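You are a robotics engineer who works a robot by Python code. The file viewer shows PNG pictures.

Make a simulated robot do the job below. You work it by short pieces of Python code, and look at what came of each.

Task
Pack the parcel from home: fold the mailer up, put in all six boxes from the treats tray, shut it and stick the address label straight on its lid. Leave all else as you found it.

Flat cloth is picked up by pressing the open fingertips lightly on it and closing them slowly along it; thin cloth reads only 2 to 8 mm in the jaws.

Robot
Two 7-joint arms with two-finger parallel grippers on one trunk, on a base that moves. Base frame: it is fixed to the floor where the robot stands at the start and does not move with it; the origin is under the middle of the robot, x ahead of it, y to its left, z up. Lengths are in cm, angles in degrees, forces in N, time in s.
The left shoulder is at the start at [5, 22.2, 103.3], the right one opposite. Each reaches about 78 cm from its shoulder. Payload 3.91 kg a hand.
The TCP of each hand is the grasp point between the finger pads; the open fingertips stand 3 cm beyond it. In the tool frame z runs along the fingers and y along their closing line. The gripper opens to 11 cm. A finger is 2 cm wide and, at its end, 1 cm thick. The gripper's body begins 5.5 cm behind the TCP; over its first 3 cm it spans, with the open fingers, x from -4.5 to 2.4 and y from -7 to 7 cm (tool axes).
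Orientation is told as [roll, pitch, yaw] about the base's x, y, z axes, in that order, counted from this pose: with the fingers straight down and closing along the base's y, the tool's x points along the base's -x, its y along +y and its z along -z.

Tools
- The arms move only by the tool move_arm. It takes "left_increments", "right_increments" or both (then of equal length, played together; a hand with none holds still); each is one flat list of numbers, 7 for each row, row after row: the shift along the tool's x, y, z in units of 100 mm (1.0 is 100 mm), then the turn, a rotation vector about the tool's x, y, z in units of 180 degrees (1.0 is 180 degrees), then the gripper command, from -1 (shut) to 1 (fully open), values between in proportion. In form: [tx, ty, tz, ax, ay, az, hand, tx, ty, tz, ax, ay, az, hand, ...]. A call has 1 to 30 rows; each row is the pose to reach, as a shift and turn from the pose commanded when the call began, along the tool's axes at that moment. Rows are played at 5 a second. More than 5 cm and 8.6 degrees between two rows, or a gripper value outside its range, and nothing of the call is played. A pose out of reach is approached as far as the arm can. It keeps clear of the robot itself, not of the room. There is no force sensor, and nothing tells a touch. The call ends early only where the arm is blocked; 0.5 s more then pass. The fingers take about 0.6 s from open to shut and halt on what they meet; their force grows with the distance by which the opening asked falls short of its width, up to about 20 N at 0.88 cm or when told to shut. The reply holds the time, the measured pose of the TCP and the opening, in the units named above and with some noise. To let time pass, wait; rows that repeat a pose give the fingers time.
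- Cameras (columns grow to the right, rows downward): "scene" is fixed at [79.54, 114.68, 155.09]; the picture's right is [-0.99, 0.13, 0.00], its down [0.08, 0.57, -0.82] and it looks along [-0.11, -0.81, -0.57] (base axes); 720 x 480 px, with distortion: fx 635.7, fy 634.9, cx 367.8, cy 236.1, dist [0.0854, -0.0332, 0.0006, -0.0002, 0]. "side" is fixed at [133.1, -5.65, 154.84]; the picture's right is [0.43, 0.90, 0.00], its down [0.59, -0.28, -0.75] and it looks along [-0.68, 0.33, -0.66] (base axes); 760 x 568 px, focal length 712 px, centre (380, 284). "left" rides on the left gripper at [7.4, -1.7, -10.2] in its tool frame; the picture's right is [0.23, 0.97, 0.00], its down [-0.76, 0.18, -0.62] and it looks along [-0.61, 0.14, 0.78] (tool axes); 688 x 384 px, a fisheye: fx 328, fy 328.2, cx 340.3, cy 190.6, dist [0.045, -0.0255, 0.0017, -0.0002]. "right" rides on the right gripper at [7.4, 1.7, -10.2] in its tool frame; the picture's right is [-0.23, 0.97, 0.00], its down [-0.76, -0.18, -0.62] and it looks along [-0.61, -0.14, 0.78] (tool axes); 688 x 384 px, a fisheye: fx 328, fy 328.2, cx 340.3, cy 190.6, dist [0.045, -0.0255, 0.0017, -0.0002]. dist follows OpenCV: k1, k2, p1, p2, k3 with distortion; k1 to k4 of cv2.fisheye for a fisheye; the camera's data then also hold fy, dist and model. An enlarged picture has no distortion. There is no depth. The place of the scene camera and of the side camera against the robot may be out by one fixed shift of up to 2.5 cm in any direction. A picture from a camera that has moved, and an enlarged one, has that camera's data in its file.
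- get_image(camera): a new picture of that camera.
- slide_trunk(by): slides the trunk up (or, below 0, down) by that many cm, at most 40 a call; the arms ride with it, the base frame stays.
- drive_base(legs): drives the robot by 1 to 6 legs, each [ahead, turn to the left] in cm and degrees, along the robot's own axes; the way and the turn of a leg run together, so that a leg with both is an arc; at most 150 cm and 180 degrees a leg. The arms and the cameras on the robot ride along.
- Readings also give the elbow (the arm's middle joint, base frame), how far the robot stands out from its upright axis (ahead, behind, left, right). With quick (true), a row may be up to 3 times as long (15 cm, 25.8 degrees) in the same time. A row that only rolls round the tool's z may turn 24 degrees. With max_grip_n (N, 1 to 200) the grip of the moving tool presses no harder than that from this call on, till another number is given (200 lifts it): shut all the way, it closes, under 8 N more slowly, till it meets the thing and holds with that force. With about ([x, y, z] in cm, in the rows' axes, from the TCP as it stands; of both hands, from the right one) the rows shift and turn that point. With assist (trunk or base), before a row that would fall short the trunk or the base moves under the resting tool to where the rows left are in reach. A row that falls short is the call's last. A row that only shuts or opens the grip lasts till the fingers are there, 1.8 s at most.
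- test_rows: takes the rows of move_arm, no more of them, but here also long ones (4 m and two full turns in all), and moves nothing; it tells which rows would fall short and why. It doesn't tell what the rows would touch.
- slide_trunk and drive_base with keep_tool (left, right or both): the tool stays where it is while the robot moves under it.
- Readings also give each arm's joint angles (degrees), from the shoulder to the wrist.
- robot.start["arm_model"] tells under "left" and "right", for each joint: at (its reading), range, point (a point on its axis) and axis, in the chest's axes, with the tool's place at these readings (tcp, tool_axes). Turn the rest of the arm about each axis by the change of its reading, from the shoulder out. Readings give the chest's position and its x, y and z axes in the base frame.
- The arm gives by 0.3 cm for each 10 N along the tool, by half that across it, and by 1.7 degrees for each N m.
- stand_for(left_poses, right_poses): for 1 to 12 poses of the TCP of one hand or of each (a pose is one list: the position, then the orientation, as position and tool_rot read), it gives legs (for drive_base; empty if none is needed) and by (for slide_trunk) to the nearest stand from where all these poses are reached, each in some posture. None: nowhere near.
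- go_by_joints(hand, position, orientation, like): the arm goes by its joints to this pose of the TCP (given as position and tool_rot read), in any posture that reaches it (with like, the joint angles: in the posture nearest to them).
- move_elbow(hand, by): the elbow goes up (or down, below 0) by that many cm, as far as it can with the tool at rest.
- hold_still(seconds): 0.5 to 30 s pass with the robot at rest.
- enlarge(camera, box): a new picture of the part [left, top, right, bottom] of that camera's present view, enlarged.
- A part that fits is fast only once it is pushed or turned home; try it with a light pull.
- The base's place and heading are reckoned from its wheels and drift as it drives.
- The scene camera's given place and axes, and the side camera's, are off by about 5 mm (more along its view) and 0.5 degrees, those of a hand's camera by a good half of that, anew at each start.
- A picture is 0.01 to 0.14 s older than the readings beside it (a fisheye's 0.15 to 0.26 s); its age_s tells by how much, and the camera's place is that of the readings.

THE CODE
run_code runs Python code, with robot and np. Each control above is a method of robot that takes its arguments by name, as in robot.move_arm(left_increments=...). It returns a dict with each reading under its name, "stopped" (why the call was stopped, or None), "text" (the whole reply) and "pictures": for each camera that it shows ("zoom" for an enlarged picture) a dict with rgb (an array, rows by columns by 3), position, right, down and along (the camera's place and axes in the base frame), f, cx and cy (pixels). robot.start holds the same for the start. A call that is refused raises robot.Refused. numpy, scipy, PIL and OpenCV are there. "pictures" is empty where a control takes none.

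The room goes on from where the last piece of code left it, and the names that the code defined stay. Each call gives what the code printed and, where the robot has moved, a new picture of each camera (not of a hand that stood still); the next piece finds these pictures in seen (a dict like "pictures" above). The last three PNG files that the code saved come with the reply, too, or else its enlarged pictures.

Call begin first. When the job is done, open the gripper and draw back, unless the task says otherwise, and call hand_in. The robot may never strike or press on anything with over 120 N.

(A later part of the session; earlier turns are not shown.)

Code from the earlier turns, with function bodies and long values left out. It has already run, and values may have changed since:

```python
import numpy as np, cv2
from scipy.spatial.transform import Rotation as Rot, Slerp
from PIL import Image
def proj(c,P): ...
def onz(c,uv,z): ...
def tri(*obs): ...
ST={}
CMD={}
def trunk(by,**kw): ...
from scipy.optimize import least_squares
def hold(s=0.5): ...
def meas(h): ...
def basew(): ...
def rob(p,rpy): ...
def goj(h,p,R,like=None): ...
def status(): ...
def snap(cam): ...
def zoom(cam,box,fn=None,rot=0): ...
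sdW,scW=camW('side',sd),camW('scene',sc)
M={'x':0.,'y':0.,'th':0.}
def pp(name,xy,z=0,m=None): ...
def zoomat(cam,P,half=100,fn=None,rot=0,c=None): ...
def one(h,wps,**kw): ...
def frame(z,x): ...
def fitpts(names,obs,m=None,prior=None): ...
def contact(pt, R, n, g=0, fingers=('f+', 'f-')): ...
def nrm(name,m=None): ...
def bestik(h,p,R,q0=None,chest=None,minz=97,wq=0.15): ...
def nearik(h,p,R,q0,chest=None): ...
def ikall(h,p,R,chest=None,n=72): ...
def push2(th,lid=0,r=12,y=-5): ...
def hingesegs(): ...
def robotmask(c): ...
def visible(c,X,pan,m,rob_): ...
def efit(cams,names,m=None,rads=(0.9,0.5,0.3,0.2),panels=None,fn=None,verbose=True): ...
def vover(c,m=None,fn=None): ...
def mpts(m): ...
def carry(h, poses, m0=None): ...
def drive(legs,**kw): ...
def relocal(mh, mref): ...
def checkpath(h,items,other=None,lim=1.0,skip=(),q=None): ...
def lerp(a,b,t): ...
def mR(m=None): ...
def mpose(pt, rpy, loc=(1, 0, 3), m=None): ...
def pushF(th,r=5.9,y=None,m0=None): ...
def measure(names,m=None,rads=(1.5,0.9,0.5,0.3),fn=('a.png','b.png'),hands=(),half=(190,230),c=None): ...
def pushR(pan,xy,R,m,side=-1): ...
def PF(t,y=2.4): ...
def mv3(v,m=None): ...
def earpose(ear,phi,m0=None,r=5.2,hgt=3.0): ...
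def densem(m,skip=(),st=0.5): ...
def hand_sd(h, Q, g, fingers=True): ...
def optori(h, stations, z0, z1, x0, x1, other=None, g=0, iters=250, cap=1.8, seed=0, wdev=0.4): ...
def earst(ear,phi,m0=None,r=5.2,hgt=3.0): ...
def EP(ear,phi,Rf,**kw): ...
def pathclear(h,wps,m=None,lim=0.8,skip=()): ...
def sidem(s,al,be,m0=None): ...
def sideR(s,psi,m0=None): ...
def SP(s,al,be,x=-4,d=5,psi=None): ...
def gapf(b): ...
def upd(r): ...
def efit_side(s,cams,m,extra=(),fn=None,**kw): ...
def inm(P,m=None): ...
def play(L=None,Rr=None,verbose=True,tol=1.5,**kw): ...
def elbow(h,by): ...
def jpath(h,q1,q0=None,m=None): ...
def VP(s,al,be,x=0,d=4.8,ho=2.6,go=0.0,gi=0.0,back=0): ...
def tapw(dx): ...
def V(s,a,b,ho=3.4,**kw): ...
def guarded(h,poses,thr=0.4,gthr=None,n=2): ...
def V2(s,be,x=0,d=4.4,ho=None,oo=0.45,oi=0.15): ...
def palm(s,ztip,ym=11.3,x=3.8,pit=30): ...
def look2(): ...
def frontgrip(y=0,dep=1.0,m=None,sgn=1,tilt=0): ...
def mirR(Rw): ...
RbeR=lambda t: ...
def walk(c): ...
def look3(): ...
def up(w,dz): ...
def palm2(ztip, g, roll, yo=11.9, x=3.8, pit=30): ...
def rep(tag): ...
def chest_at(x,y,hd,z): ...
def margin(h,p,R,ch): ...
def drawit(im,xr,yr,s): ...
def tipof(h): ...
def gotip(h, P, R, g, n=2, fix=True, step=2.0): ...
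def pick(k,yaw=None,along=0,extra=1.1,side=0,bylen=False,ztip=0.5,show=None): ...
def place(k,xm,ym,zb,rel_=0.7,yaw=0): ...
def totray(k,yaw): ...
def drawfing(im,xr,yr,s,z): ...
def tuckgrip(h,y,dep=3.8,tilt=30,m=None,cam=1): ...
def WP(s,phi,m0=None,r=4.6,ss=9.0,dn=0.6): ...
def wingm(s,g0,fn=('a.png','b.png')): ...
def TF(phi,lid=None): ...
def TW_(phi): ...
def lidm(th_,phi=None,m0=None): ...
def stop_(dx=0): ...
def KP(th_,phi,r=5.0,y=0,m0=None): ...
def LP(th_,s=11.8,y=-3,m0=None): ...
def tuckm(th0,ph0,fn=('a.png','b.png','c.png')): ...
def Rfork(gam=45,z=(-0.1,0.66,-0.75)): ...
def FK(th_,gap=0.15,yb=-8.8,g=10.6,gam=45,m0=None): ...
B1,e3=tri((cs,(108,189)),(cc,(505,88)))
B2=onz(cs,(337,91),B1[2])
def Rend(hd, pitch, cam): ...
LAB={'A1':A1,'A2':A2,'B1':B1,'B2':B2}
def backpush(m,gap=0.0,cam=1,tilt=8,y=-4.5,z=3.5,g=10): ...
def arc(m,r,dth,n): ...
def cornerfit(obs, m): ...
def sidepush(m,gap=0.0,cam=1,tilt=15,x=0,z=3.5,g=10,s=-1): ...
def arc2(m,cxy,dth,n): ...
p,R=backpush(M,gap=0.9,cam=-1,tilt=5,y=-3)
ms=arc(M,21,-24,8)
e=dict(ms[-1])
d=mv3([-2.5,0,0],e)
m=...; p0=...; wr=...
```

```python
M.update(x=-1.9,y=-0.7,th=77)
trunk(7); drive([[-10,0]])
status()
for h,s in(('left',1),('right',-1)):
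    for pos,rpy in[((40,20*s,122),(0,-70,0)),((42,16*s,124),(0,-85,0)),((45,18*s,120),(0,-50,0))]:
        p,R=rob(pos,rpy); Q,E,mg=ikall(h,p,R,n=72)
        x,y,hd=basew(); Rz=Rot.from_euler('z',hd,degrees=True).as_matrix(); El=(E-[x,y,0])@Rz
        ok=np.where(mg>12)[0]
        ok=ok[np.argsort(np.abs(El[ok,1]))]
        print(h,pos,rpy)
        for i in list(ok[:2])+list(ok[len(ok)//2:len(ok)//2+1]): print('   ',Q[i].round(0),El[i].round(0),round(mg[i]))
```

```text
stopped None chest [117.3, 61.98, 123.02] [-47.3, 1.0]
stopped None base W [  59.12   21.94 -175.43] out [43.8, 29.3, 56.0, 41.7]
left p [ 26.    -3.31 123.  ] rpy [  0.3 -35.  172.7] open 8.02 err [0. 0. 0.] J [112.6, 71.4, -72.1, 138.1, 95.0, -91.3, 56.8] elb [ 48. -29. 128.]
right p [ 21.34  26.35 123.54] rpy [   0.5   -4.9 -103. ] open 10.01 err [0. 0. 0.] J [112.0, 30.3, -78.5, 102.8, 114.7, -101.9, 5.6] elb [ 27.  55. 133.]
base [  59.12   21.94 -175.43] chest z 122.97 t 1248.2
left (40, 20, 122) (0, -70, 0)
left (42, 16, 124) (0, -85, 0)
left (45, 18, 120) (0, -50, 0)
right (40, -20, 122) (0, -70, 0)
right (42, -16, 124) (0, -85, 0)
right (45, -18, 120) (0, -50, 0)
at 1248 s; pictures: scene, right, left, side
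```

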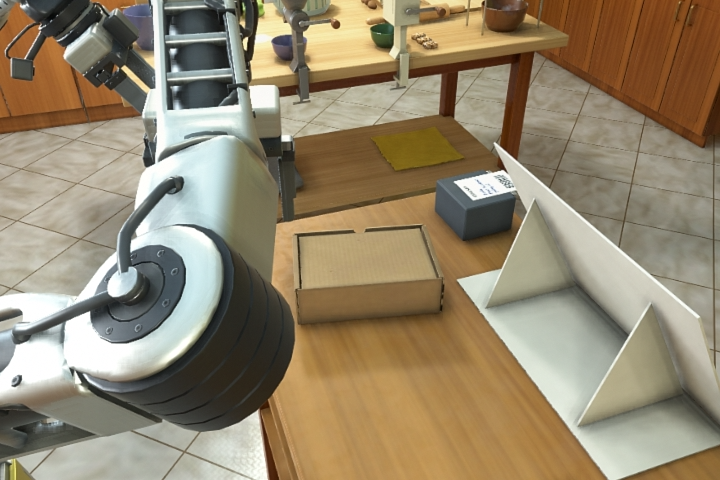

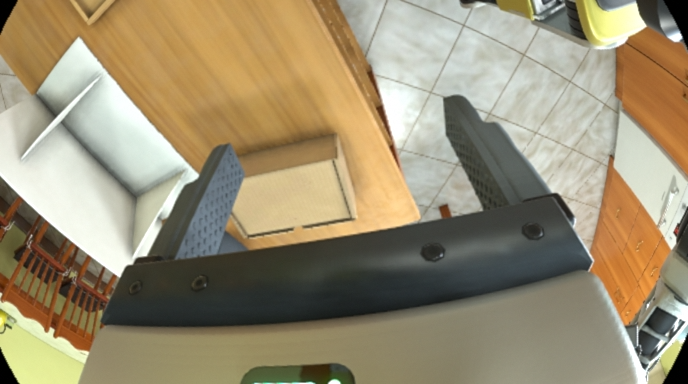

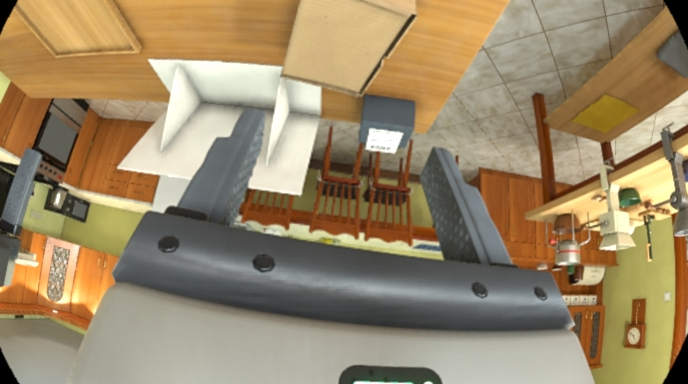

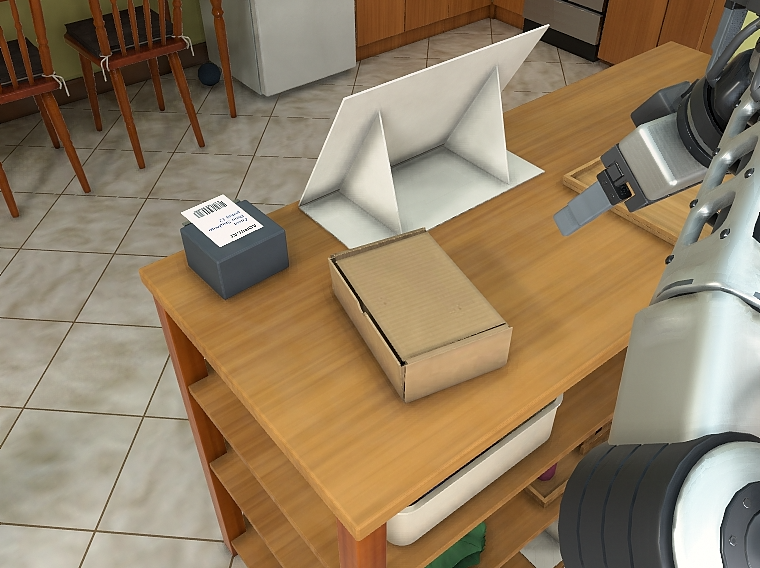

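```python
mref=measure(['x','y','th'],M,rads=(1.2,0.7,0.4,0.3),fn=('a.png','b.png'),c=(-2,0,88),half=(110,130))
mref=efit(CAMS,['x','y','th','lid','back','front'],mref,rads=(0.4,0.3,0.2),fn=['a.png','b.png'])
x,y,hd=basew()
drive([[0,90.5-(hd%360)]])
x,y,hd=basew()
drive([[-(y+57),0]])
```

```text
{'x': -1.85, 'y': -0.75, 'th': 77.39} n 108 med 0.76
{'x': -1.81, 'y': -0.65, 'th': 77.25, 'lid': 88.38, 'back': 89.37, 'front': 88.82} n 88 med 0.24
stopped None base W [59.24 21.61 92.47] out [43.9, 29.3, 56.0, 41.7]
stopped None base W [ 62.97 -55.86  92.77] out [43.9, 29.3, 56.0, 41.7]
at 1257 s; pictures: scene, right, left, side, a.png, b.png
```

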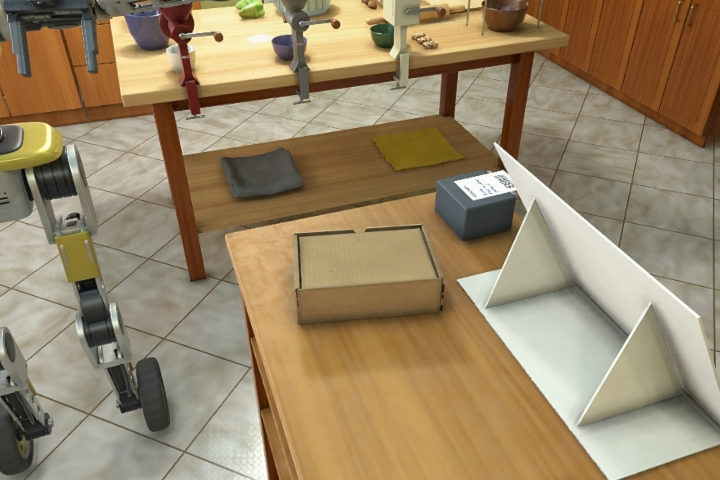

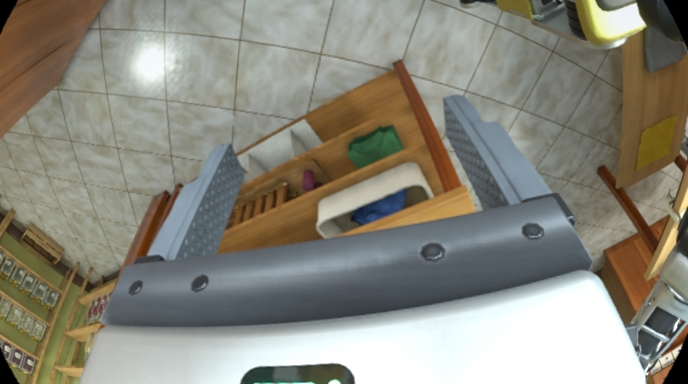

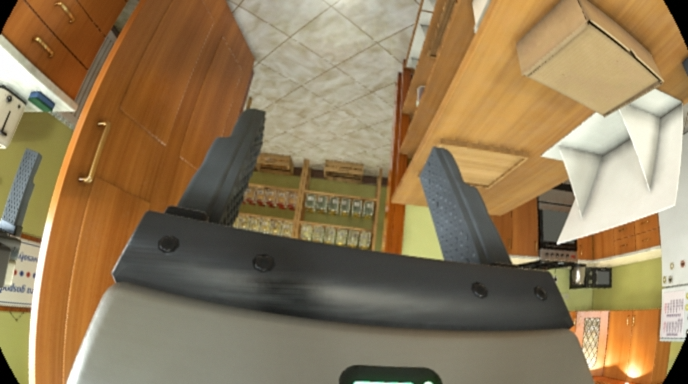

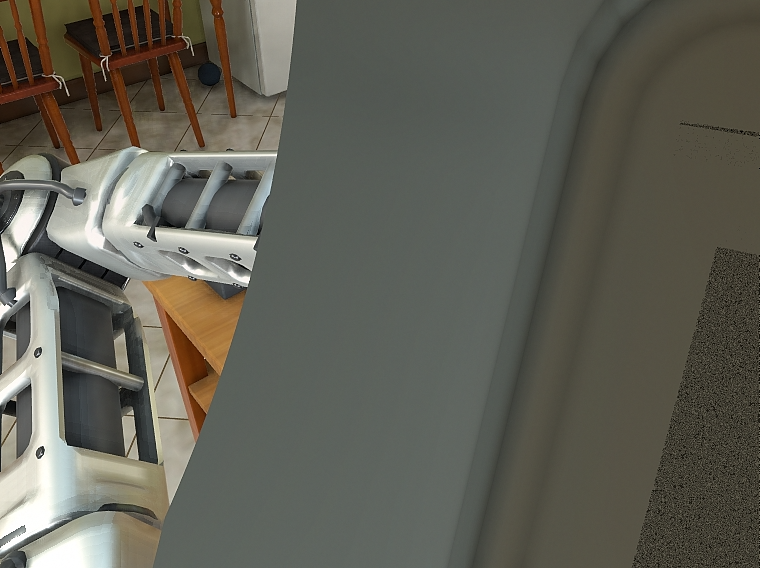

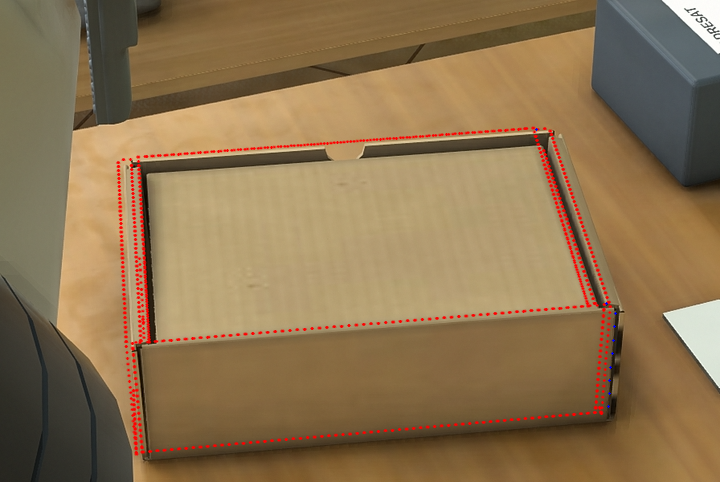

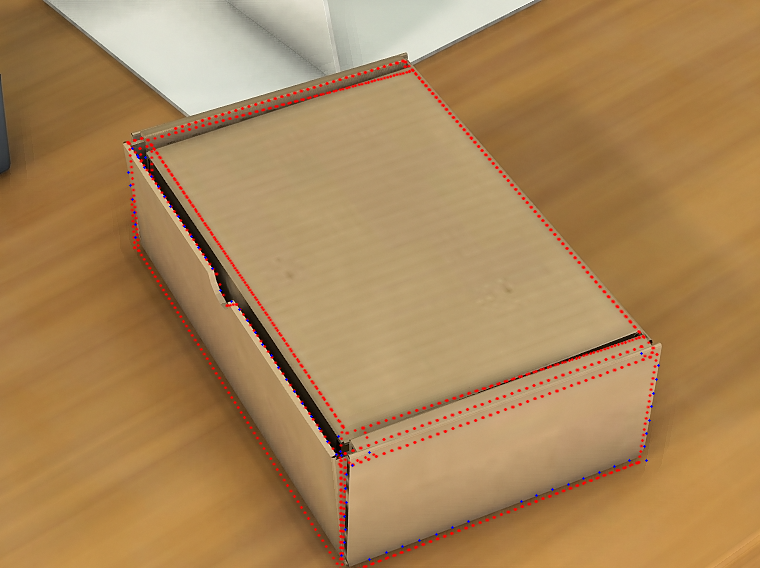

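```python
drive([[-9,-88]])
x,y,hd=basew()
want=np.degrees(np.arctan2(y+62,x+10)); print(want)
if abs(want-hd)>1.5: drive([[0,want-hd]])
drive([[-30,0]])
c=zoom('left',[0,0,688,384],'a.png')
```

```text
stopped None base W [ 57.13 -62.64   5.57] out [43.9, 29.3, 56.0, 41.8]
-0.5486612910105413
stopped None base W [ 56.98 -61.95  -0.03] out [43.9, 29.3, 56.0, 41.7]
stopped None base W [ 27.1  -62.2   -0.23] out [43.9, 29.3, 56.0, 41.8]
at 1265 s; pictures: scene, right, left, side, a.png
```

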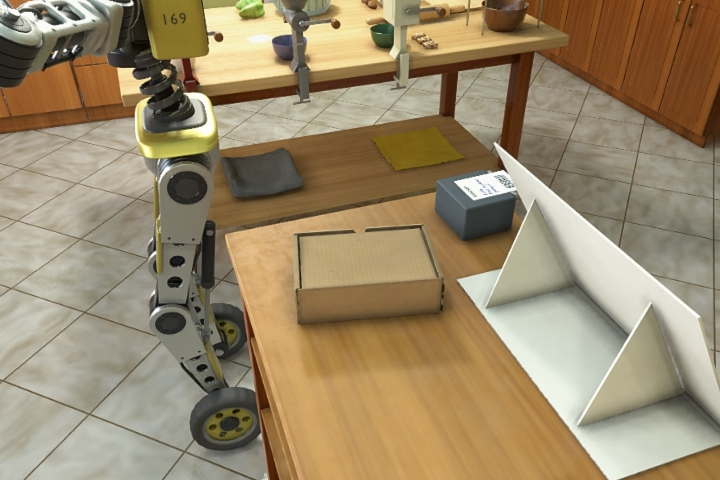

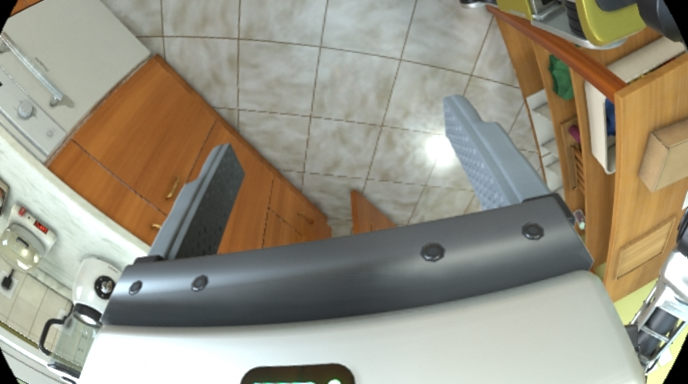

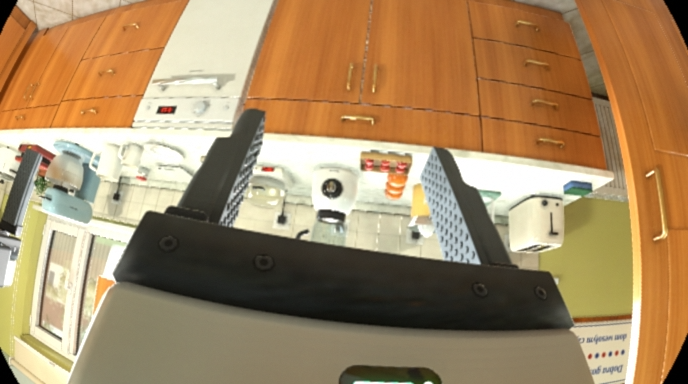

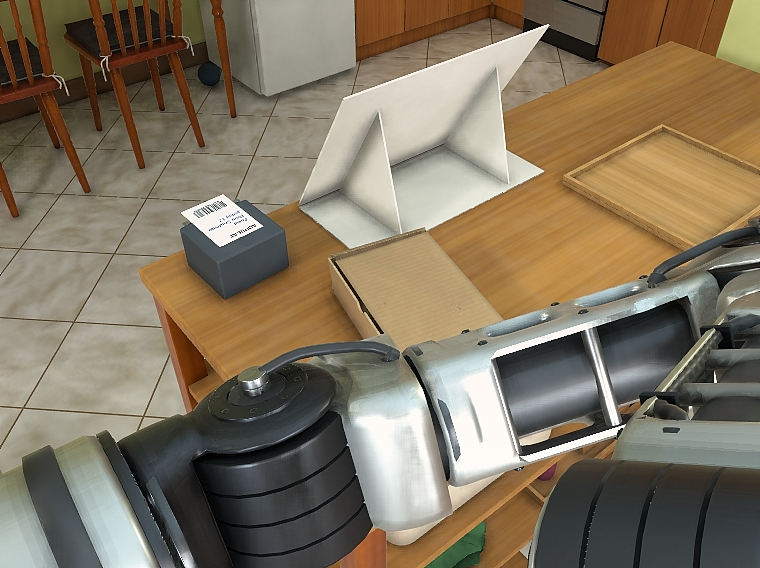

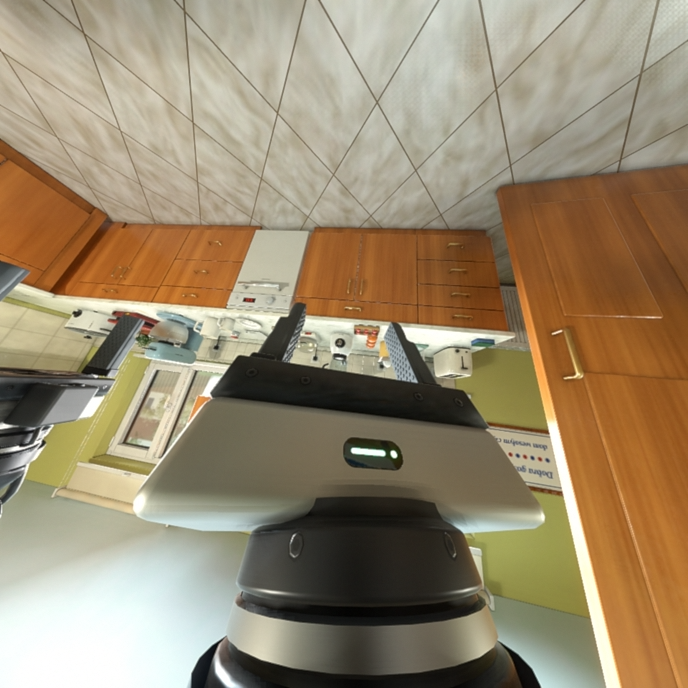

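```python
c=zoomat('scene',[25,-55,10],90,'a.png')
print('left wheel hub',onz(scW,(229,425),10.),'right',onz(scW,(226,333),10.))
for P in([27.1,-62.2+25,10],[27.1,-62.2-25,10],[27.1,-62.2,90]): print(proj(scW,np.array(P)))
```

```text
left wheel hub [ 23.77 -40.64  10.  ] right [ 18.61 -77.03  10.  ]
[218.67 438.56]
[194.95 319.05]
[153.02 132.39]
at 1265 s; pictures: a.png
```

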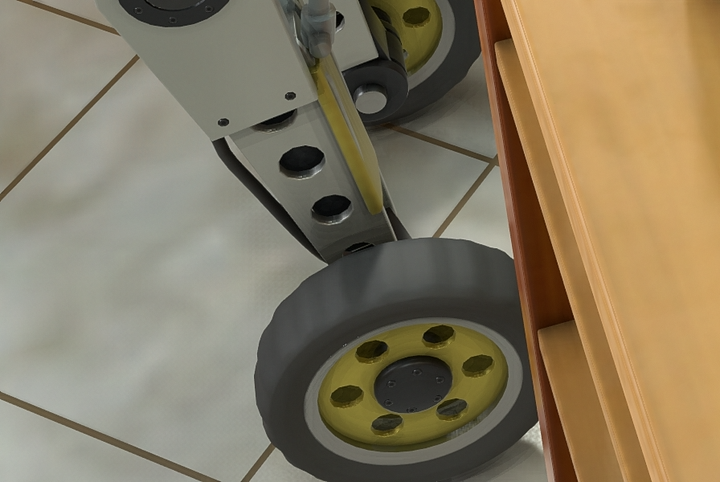

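```python
c=zoom('right',[520,40,688,300],'a.png')
cr=snap('right')
print(onz(cr,(617,93),84.05),onz(cr,(611,200),84.05),onz(cr,(598,268),84.05))
im=c['rgb'].copy()
for P in [(17.6,y,84.05) for y in np.arange(-25.2,116,4)]+[(x,-25.2,84.05) for x in np.arange(-38,17.6,3)]:
    u,v=proj(c,np.array(P)); 
    if abs(u)<2000 and abs(v)<2000: cv2.circle(im,(int(u),int(v)),2,(255,0,0),-1)
Image.fromarray(vover(dict(c,rgb=im),M)).save('a.png')
```

```text
[ 19.69 -29.66  84.05] [19.5   7.81 84.05] [19.68 51.77 84.05]
at 1265 s; pictures: a.png
```

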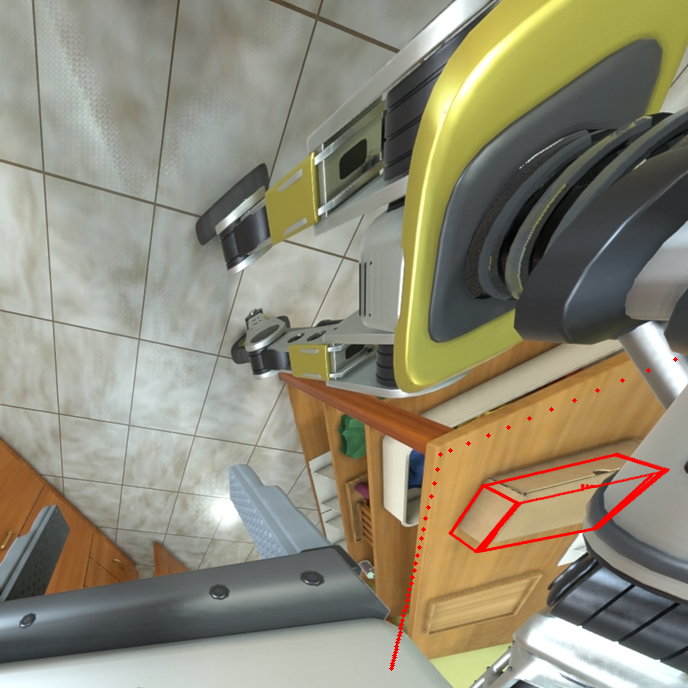

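```python
relocal(dict(M,x=M['x']+2,y=M['y']-3.8),M); print(basew())
x,y,hd=basew()
want=np.degrees(np.arctan2(y+62.5,x+12)); print(want)
drive([[0,want-hd]])
x,y,hd=basew(); drive([[-(x+12),0]])
x,y,hd=basew(); drive([[0,89-hd]])
status()
```

```text
[ 25.1  -58.4   -0.23]
6.309304030223933
stopped None base W [ 25.29 -57.96   6.27] out [43.9, 29.3, 56.0, 41.8]
stopped None base W [-11.71 -62.3    6.17] out [43.8, 29.3, 56.0, 41.8]
stopped None base W [-11.57 -62.49  86.27] out [43.9, 29.3, 56.0, 41.8]
left p [-31.62 -26.45 122.86] rpy [  0.2 -35.   74.3] open 8.02 err [0. 0. 0.] J [112.4, 71.4, -71.9, 138.2, 95.0, -91.4, 56.8] elb [-60. -44. 128.]
right p [ -1.64 -25.93 123.58] rpy [  0.6  -5.  158.8] open 10.01 err [0. 0. 0.] J [111.9, 30.4, -78.4, 102.8, 114.6, -102.0, 5.5] elb [ 26. -35. 133.]
base [-11.57 -62.49  86.27] chest z 122.96 t 1272.0
at 1272 s; pictures: scene, right, left, side
```

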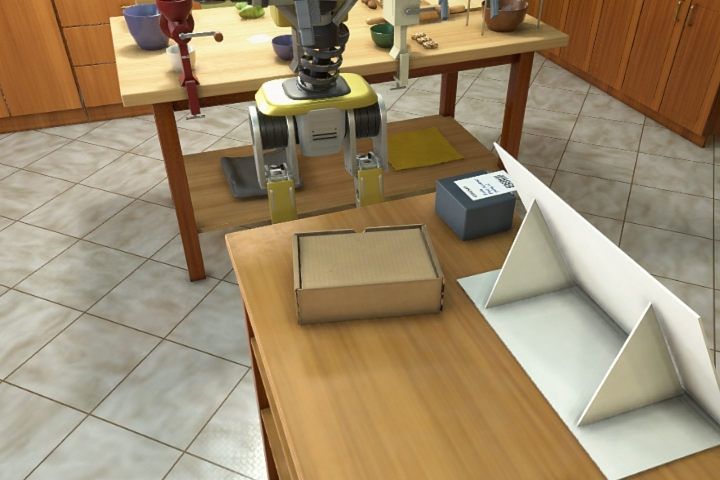

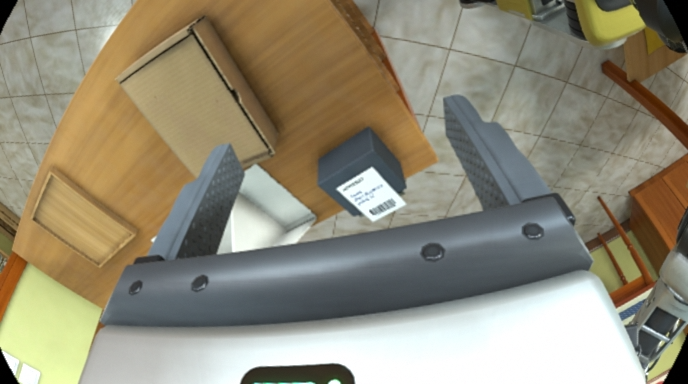

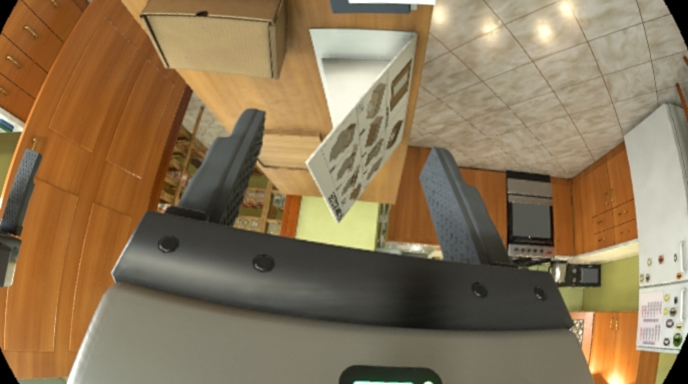

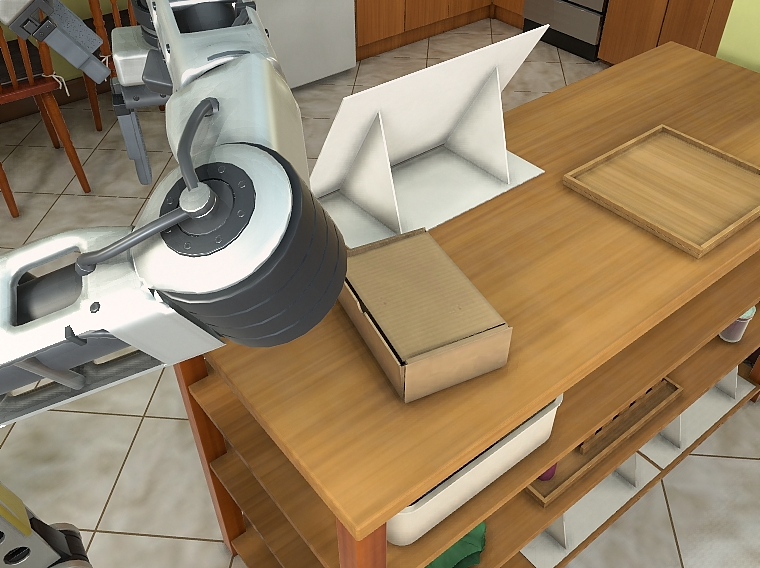

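```python
cL=zoom('right',[320,135,420,235],'a.png'); cP=zoom('right',[100,0,300,200],'b.png'); cS=zoomat('scene',[-2,0,89],90,'c.png')
print([ (k,proj(cL,v).round(0)) for k,v in LAB.items()])
```

```text
[('A1', array([360., 223.])), ('A2', array([115., 365.])), ('B1', array([587., 476.])), ('B2', array([356., 590.]))]
at 1272 s; pictures: a.png, b.png, c.png
```

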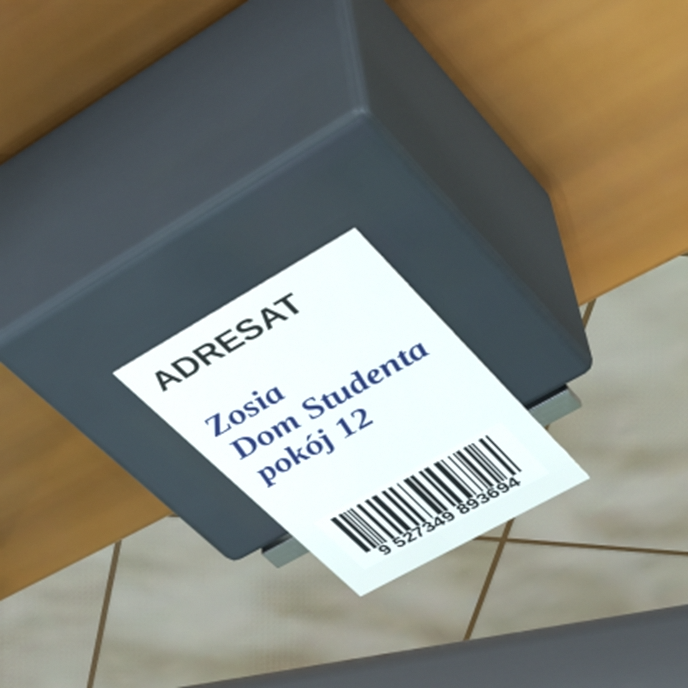

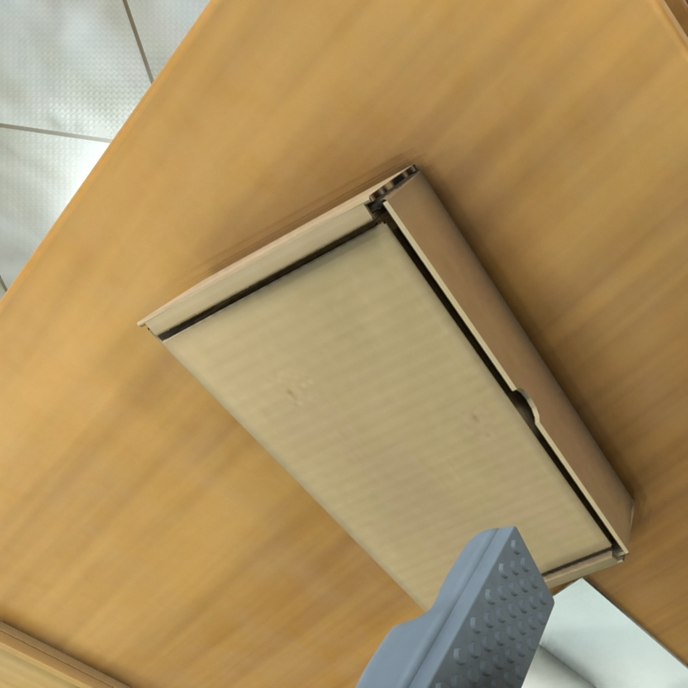

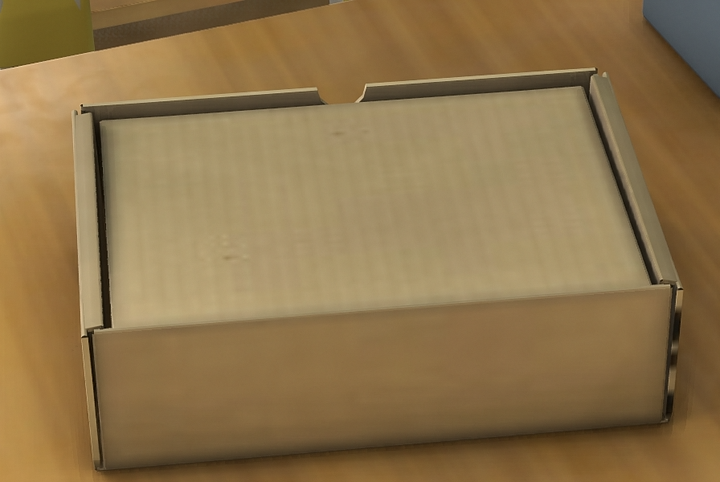

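```python
FR,e=tri((cP,(384,222)),(cS,(100,121))); print('FR',FR,e)
FL,e=tri((cP,(611,548)),(cS,(583,87))); print('FL',FL,e)
BR,e=tri((cP,(163,341)),(cS,(111,327))); print('BR',BR,e)
BL=onz(cS,(652,285),BR[2]); print('BL',BL)
print('w',np.linalg.norm(FL-FR),np.linalg.norm(BL-BR),'d',np.linalg.norm(BR-FR),np.linalg.norm(BL-FL))
print('dir',np.degrees(np.arctan2(*(BR+BL-FR-FL)[[1,0]])),np.degrees(np.arctan2(*(FL+BL-FR-BR)[[1,0]]))-90,'c',(FR+FL+BR+BL)/4)
for k,uv in(('A1',(356,228)),('A2',(113,373)),('B1',(590,478)),('B2',(360,596))): print(k,onz(cL,uv,91.46)-LAB[k])
pB=(B1+B2)/2; dL=np.array([np.cos(np.radians(3)),np.sin(np.radians(3)),0])
for cz in(105,109,113):
  x,y,hd=basew(); ch=chest_at(x,y,hd,cz)
  for cam in(1,-1):
    R=Rend(3,0,cam); o=[]
    for dx in(-6,-1.4):
        Q,E,mg=ikall('left',pB+dx*dL,R,ch,n=72); i=np.argmax(np.where(E[:,2]>95,mg,-99)); o.append((Q[i].round(0),E[i].round(0),round(mg[i])))
    m=dict(M); Q,E,mg=ikall('left',pp('base',(-7,-2.1),10,m),Rend(77,12,cam),ch,n=72); i=np.argmax(np.where(E[:,2]>95,mg,-99)); o.append((Q[i].round(0),E[i].round(0),round(mg[i])))
    print(cz,cam); [print('    ',x) for x in o]
```

```text
FR [ 6.67 -9.2  91.24] 0.11958399956356948
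FL [-14.32  -4.6   91.09] 0.12687714687172355
BR [ 9.8   4.94 91.68] 0.2622402297635047
BL [-10.86   9.8   91.68]
w 21.495162513103864 21.224805744146153 d 14.496222056139338 14.826690726745127
dir 76.99074594893152 77.2003347927751 c [-2.17  0.23 91.42]
A1 [-0.08  0.15 -0.02]
A2 [-0.19  0.21  0.01]
B1 [-0.12 -0.02 -0.  ]
B2 [-0.3   0.05 -0.  ]
105 1
     (array([ 71.,  66., -90.,  59.,   2.,  91., -19.]), array([-59., -42., 101.]), 24)
     (array([ 67.,  66., -83.,  68.,  -1.,  82., -17.]), array([-59., -42., 100.]), 33)
     (array([ 77.,   9., -89.,  97.,  -0., -78.,  -3.]), array([-34., -27.,  99.]), 32)
105 -1
     (array([  93.,   63., -127.,   59.,   19.,   93.,  152.]), array([-58., -40., 104.]), 20)
     (array([  92.,   64., -123.,   68.,   17.,   84.,  152.]), array([-59., -40., 105.]), 20)
     (array([ 109.,   -0., -123.,   97.,   21.,  -72., -148.]), array([-30., -28., 114.]), 23)
109 1
     (array([ 65.,  63., -88.,  53.,   1.,  93., -23.]), array([-58., -41., 103.]), 22)
     (array([ 61.,  63., -82.,  63.,  -1.,  84., -21.]), array([-58., -41., 102.]), 31)
     (array([ 72.,   9., -91.,  94.,  -6., -76.,  -1.]), array([-34., -28., 100.]), 32)
109 -1
     (array([  79.,   61., -113.,   53.,   14.,   94.,  150.]), array([-58., -40., 105.]), 21)
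     (array([  83.,   61., -118.,   63.,   17.,   85.,  148.]), array([-58., -39., 106.]), 24)
     (array([ 100.,    0., -122.,   94.,   14.,  -74., -150.]), array([-30., -27., 113.]), 22)
113 1
     (array([ 60.,  58., -87.,  45.,   1.,  96., -27.]), array([-57., -40., 104.]), 19)
     (array([ 57.,  59., -81.,  57.,  -2.,  86., -26.]), array([-57., -41., 104.]), 29)
     (array([ 64.,   8., -88.,  91., -14., -73.,  -2.]), array([-34., -30., 100.]), 31)
113 -1
     (array([ 60.,  58., -87.,  45.,   1.,  96., 153.]), array([-57., -40., 104.]), 19)
     (array([  75.,   57., -114.,   57.,   16.,   88.,  145.]), array([-57., -38., 108.]), 27)
     (array([  94.,   -1., -123.,   91.,    9.,  -75., -148.]), array([-30., -27., 114.]), 22)
at 1272 s; pictures: none, as the robot has not moved
```

```python
M.update(x=-2.25,y=-0.1,th=77.1,lid=91.5,back=90,front=90)
Rk=Rend(3,0,1); pa=np.array([-46,-17,118.])
q,e,mg=nearik('left',pa,Rk,[80,66,-85,70,0,80,-10]); print(q.round(0),e.round(0),mg)
goj('left',pa,Rk,like=q); status()
```

```text
[ 80.  78. -88.  72.   0.  90.  -7.] [-62. -46. 122.] 25.286019097131373
stopped None
left p [-45.97 -16.99 117.91] rpy [ 90.    0.2 -86.7] open 8.02 err [0. 0. 0.] J [83.7, 78.7, -91.3, 72.5, 1.2, 89.3, -7.7] elb [-62. -47. 122.]
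right p [ -1.67 -25.91 123.58] rpy [  0.6  -5.  158.8] open 10.01 err [-0.03  0.01  0.  ] J [112.3, 30.2, -78.2, 102.2, 114.9, -102.4, 5.4] elb [ 25. -35. 133.]
base [-11.57 -62.49  86.27] chest z 122.56 t 1276.5
at 1276 s; pictures: scene, left, side
```

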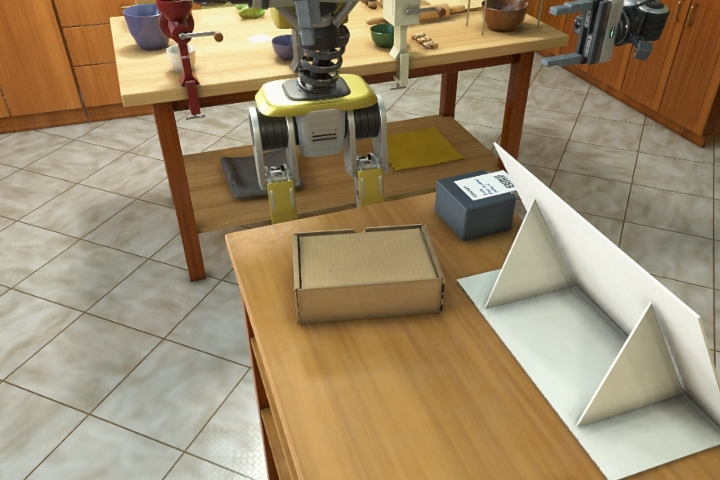

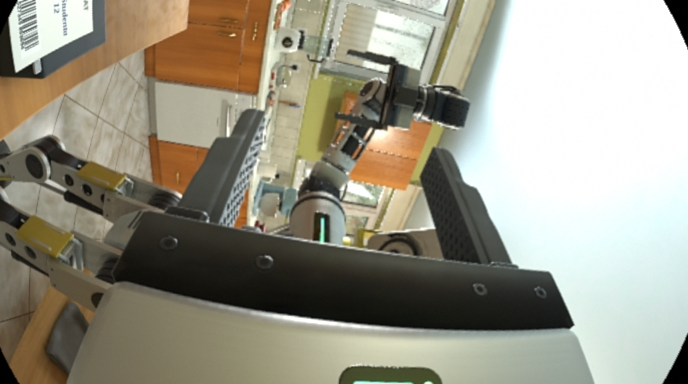

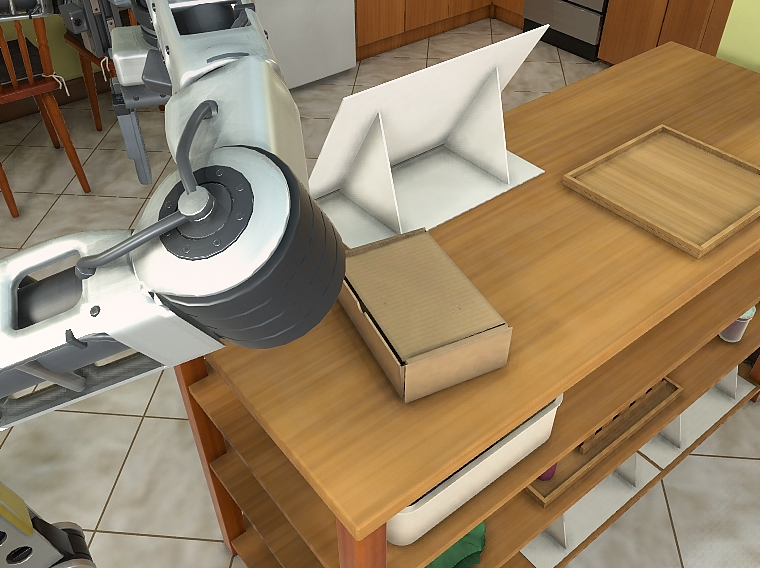

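```python
trunk(-14); print(ST['stands out'])
pB=(B1+B2)/2+[-0.1,0,0]
pre=pB-5*dL
one('left',[(pre-1*dL+[0,0,4],Rk,4),(pre,Rk,4,3)],step=2); hold(0.5); status()
cl=zoomat('left',pB,150,'a.png'); cr=zoomat('right',pB,70,'b.png')
print([ (k,proj(cl,v).round(0),proj(cr,v).round(0)) for k,v in LAB.items()])
```

```text
stopped None chest [72.13, -33.18, 108.87] [-33.2, 15.1]
[51.9, 29.3, 60.0, 41.8]
left p [-43.28 -13.91  91.32] rpy [ 90.1  -0.1 -87.4] open 4.01 err [ 0.09 -0.14 -0.14] J [64.7, 63.9, -88.1, 56.7, 1.9, 91.3, -23.2] elb [-59. -41. 103.]
right p [ -1.67 -25.95 109.58] rpy [  0.6  -5.  158.8] open 10.01 err [-0.05 -0.06  0.04] J [111.9, 30.4, -78.4, 102.8, 114.6, -102.0, 5.5] elb [ 26. -36. 119.]
base [-11.57 -62.49  86.27] chest z 108.87 t 1281.2
[('A1', array([309., 281.]), array([241., 120.])), ('A2', array([353.,  99.]), array([ 49., 211.])), ('B1', array([306., 432.]), array([411., 277.])), ('B2', array([376., 187.]), array([232., 348.]))]
at 1281 s; pictures: scene, right, left, side, a.png, b.png
```

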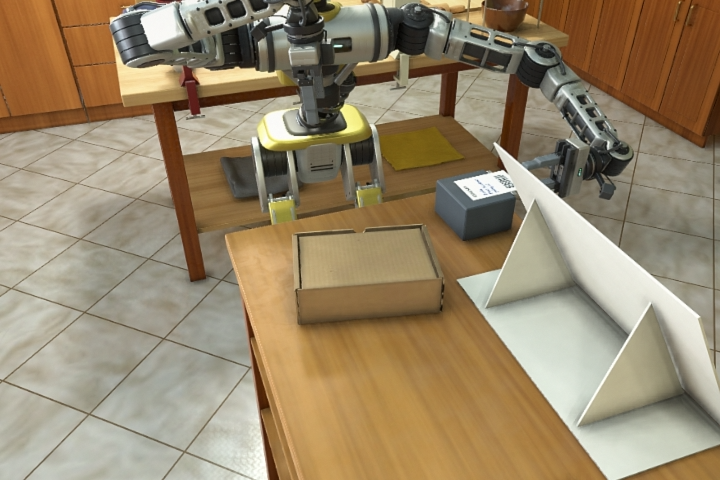

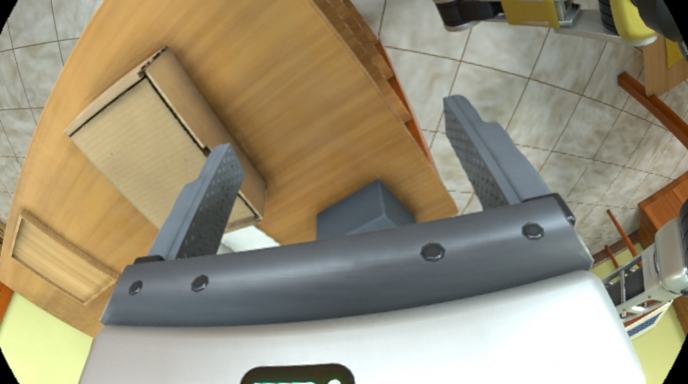

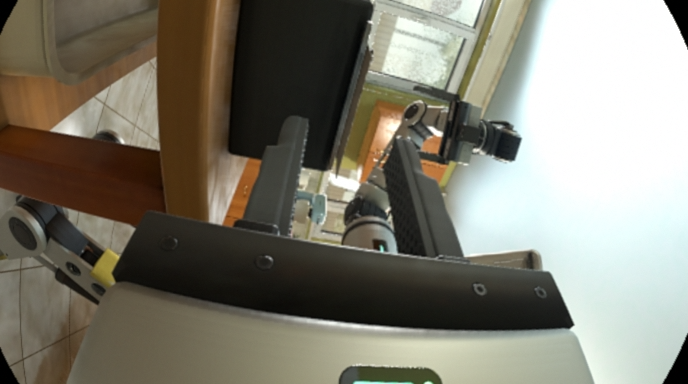

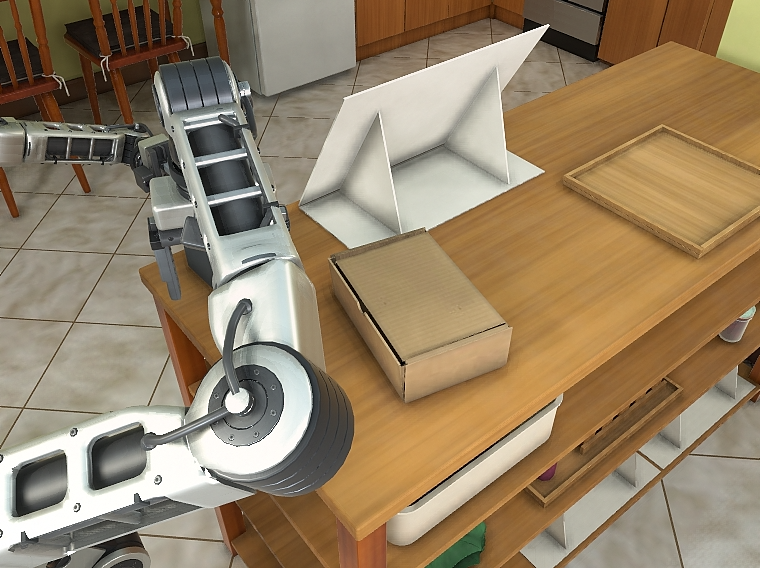

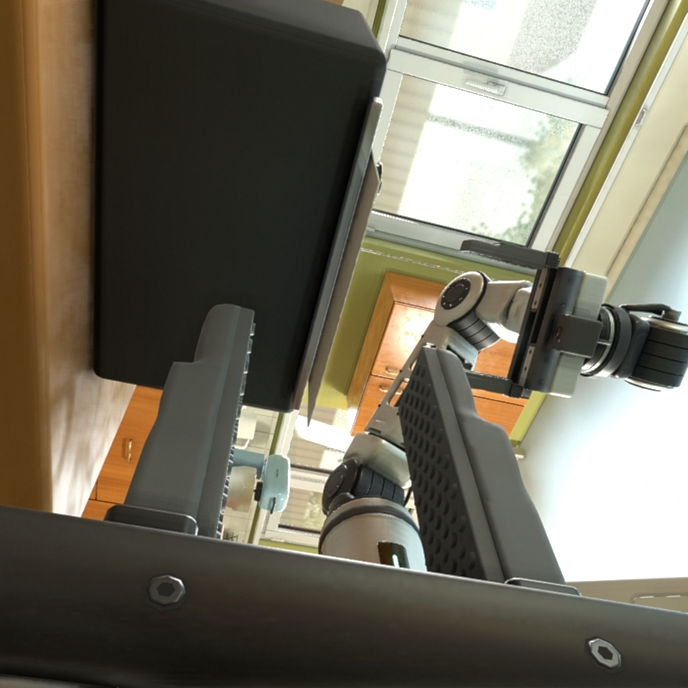

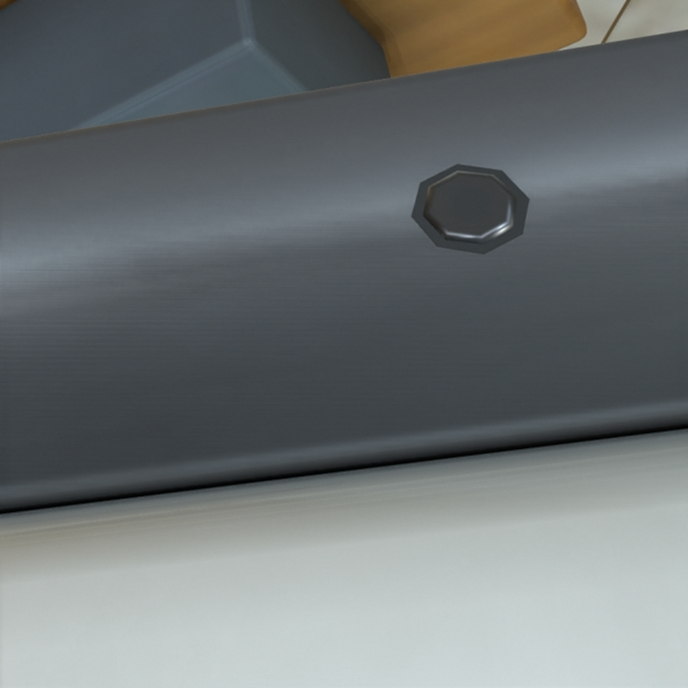

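```python
Rw=frame((-0.55,0.35,-0.76),(0.8,0.3,0)); pw_=np.array([-8,-14,108.])
checkpath('right',[('w',pw_,Rw,6,M)],lim=3)
one('right',[(pw_,Rw,6)])
e=meas('left')[0]-CMD['left'][0]
tgt=pB+(1.8-3)*dL+[0,0.05,0.09]
one('left',[(tgt-2*dL-e,Rk,2.4,3),(tgt-e,Rk,2.4,4)],step=0.6); hold(0.5); status(); print(meas('left')[0]-tgt)
cl=zoomat('left',pB,110,'a.png'); cr=zoomat('right',pB+[4,0,0],70,'b.png'); cs=zoomat('side',pB+[3,0,0],70,'c.png')
```

```text
w [ -8. -14. 108.] [ 98.  31. -75.  97.  95. -68. -53.] mg 47 elb [ 26. -34. 113.] []
left p [-39.81 -13.38  91.59] rpy [ 90.1  -0.2 -87.5] open 2.39 err [-0.16  0.   -0.09] J [64.6, 63.7, -87.3, 63.6, 1.5, 84.3, -22.9] elb [-58. -41. 103.]
right p [ -8.02 -13.9  107.94] rpy [ -36.8  -18.7 -146. ] open 6.03 err [-0.02  0.1  -0.06] J [95.3, 30.6, -71.7, 97.7, 92.2, -69.9, -52.3] elb [ 26. -34. 112.]
base [-11.57 -62.49  86.27] chest z 109.11 t 1286.4
[-0.24  0.14  0.04]
at 1286 s; pictures: scene, right, left, side, a.png, b.png, c.png
```

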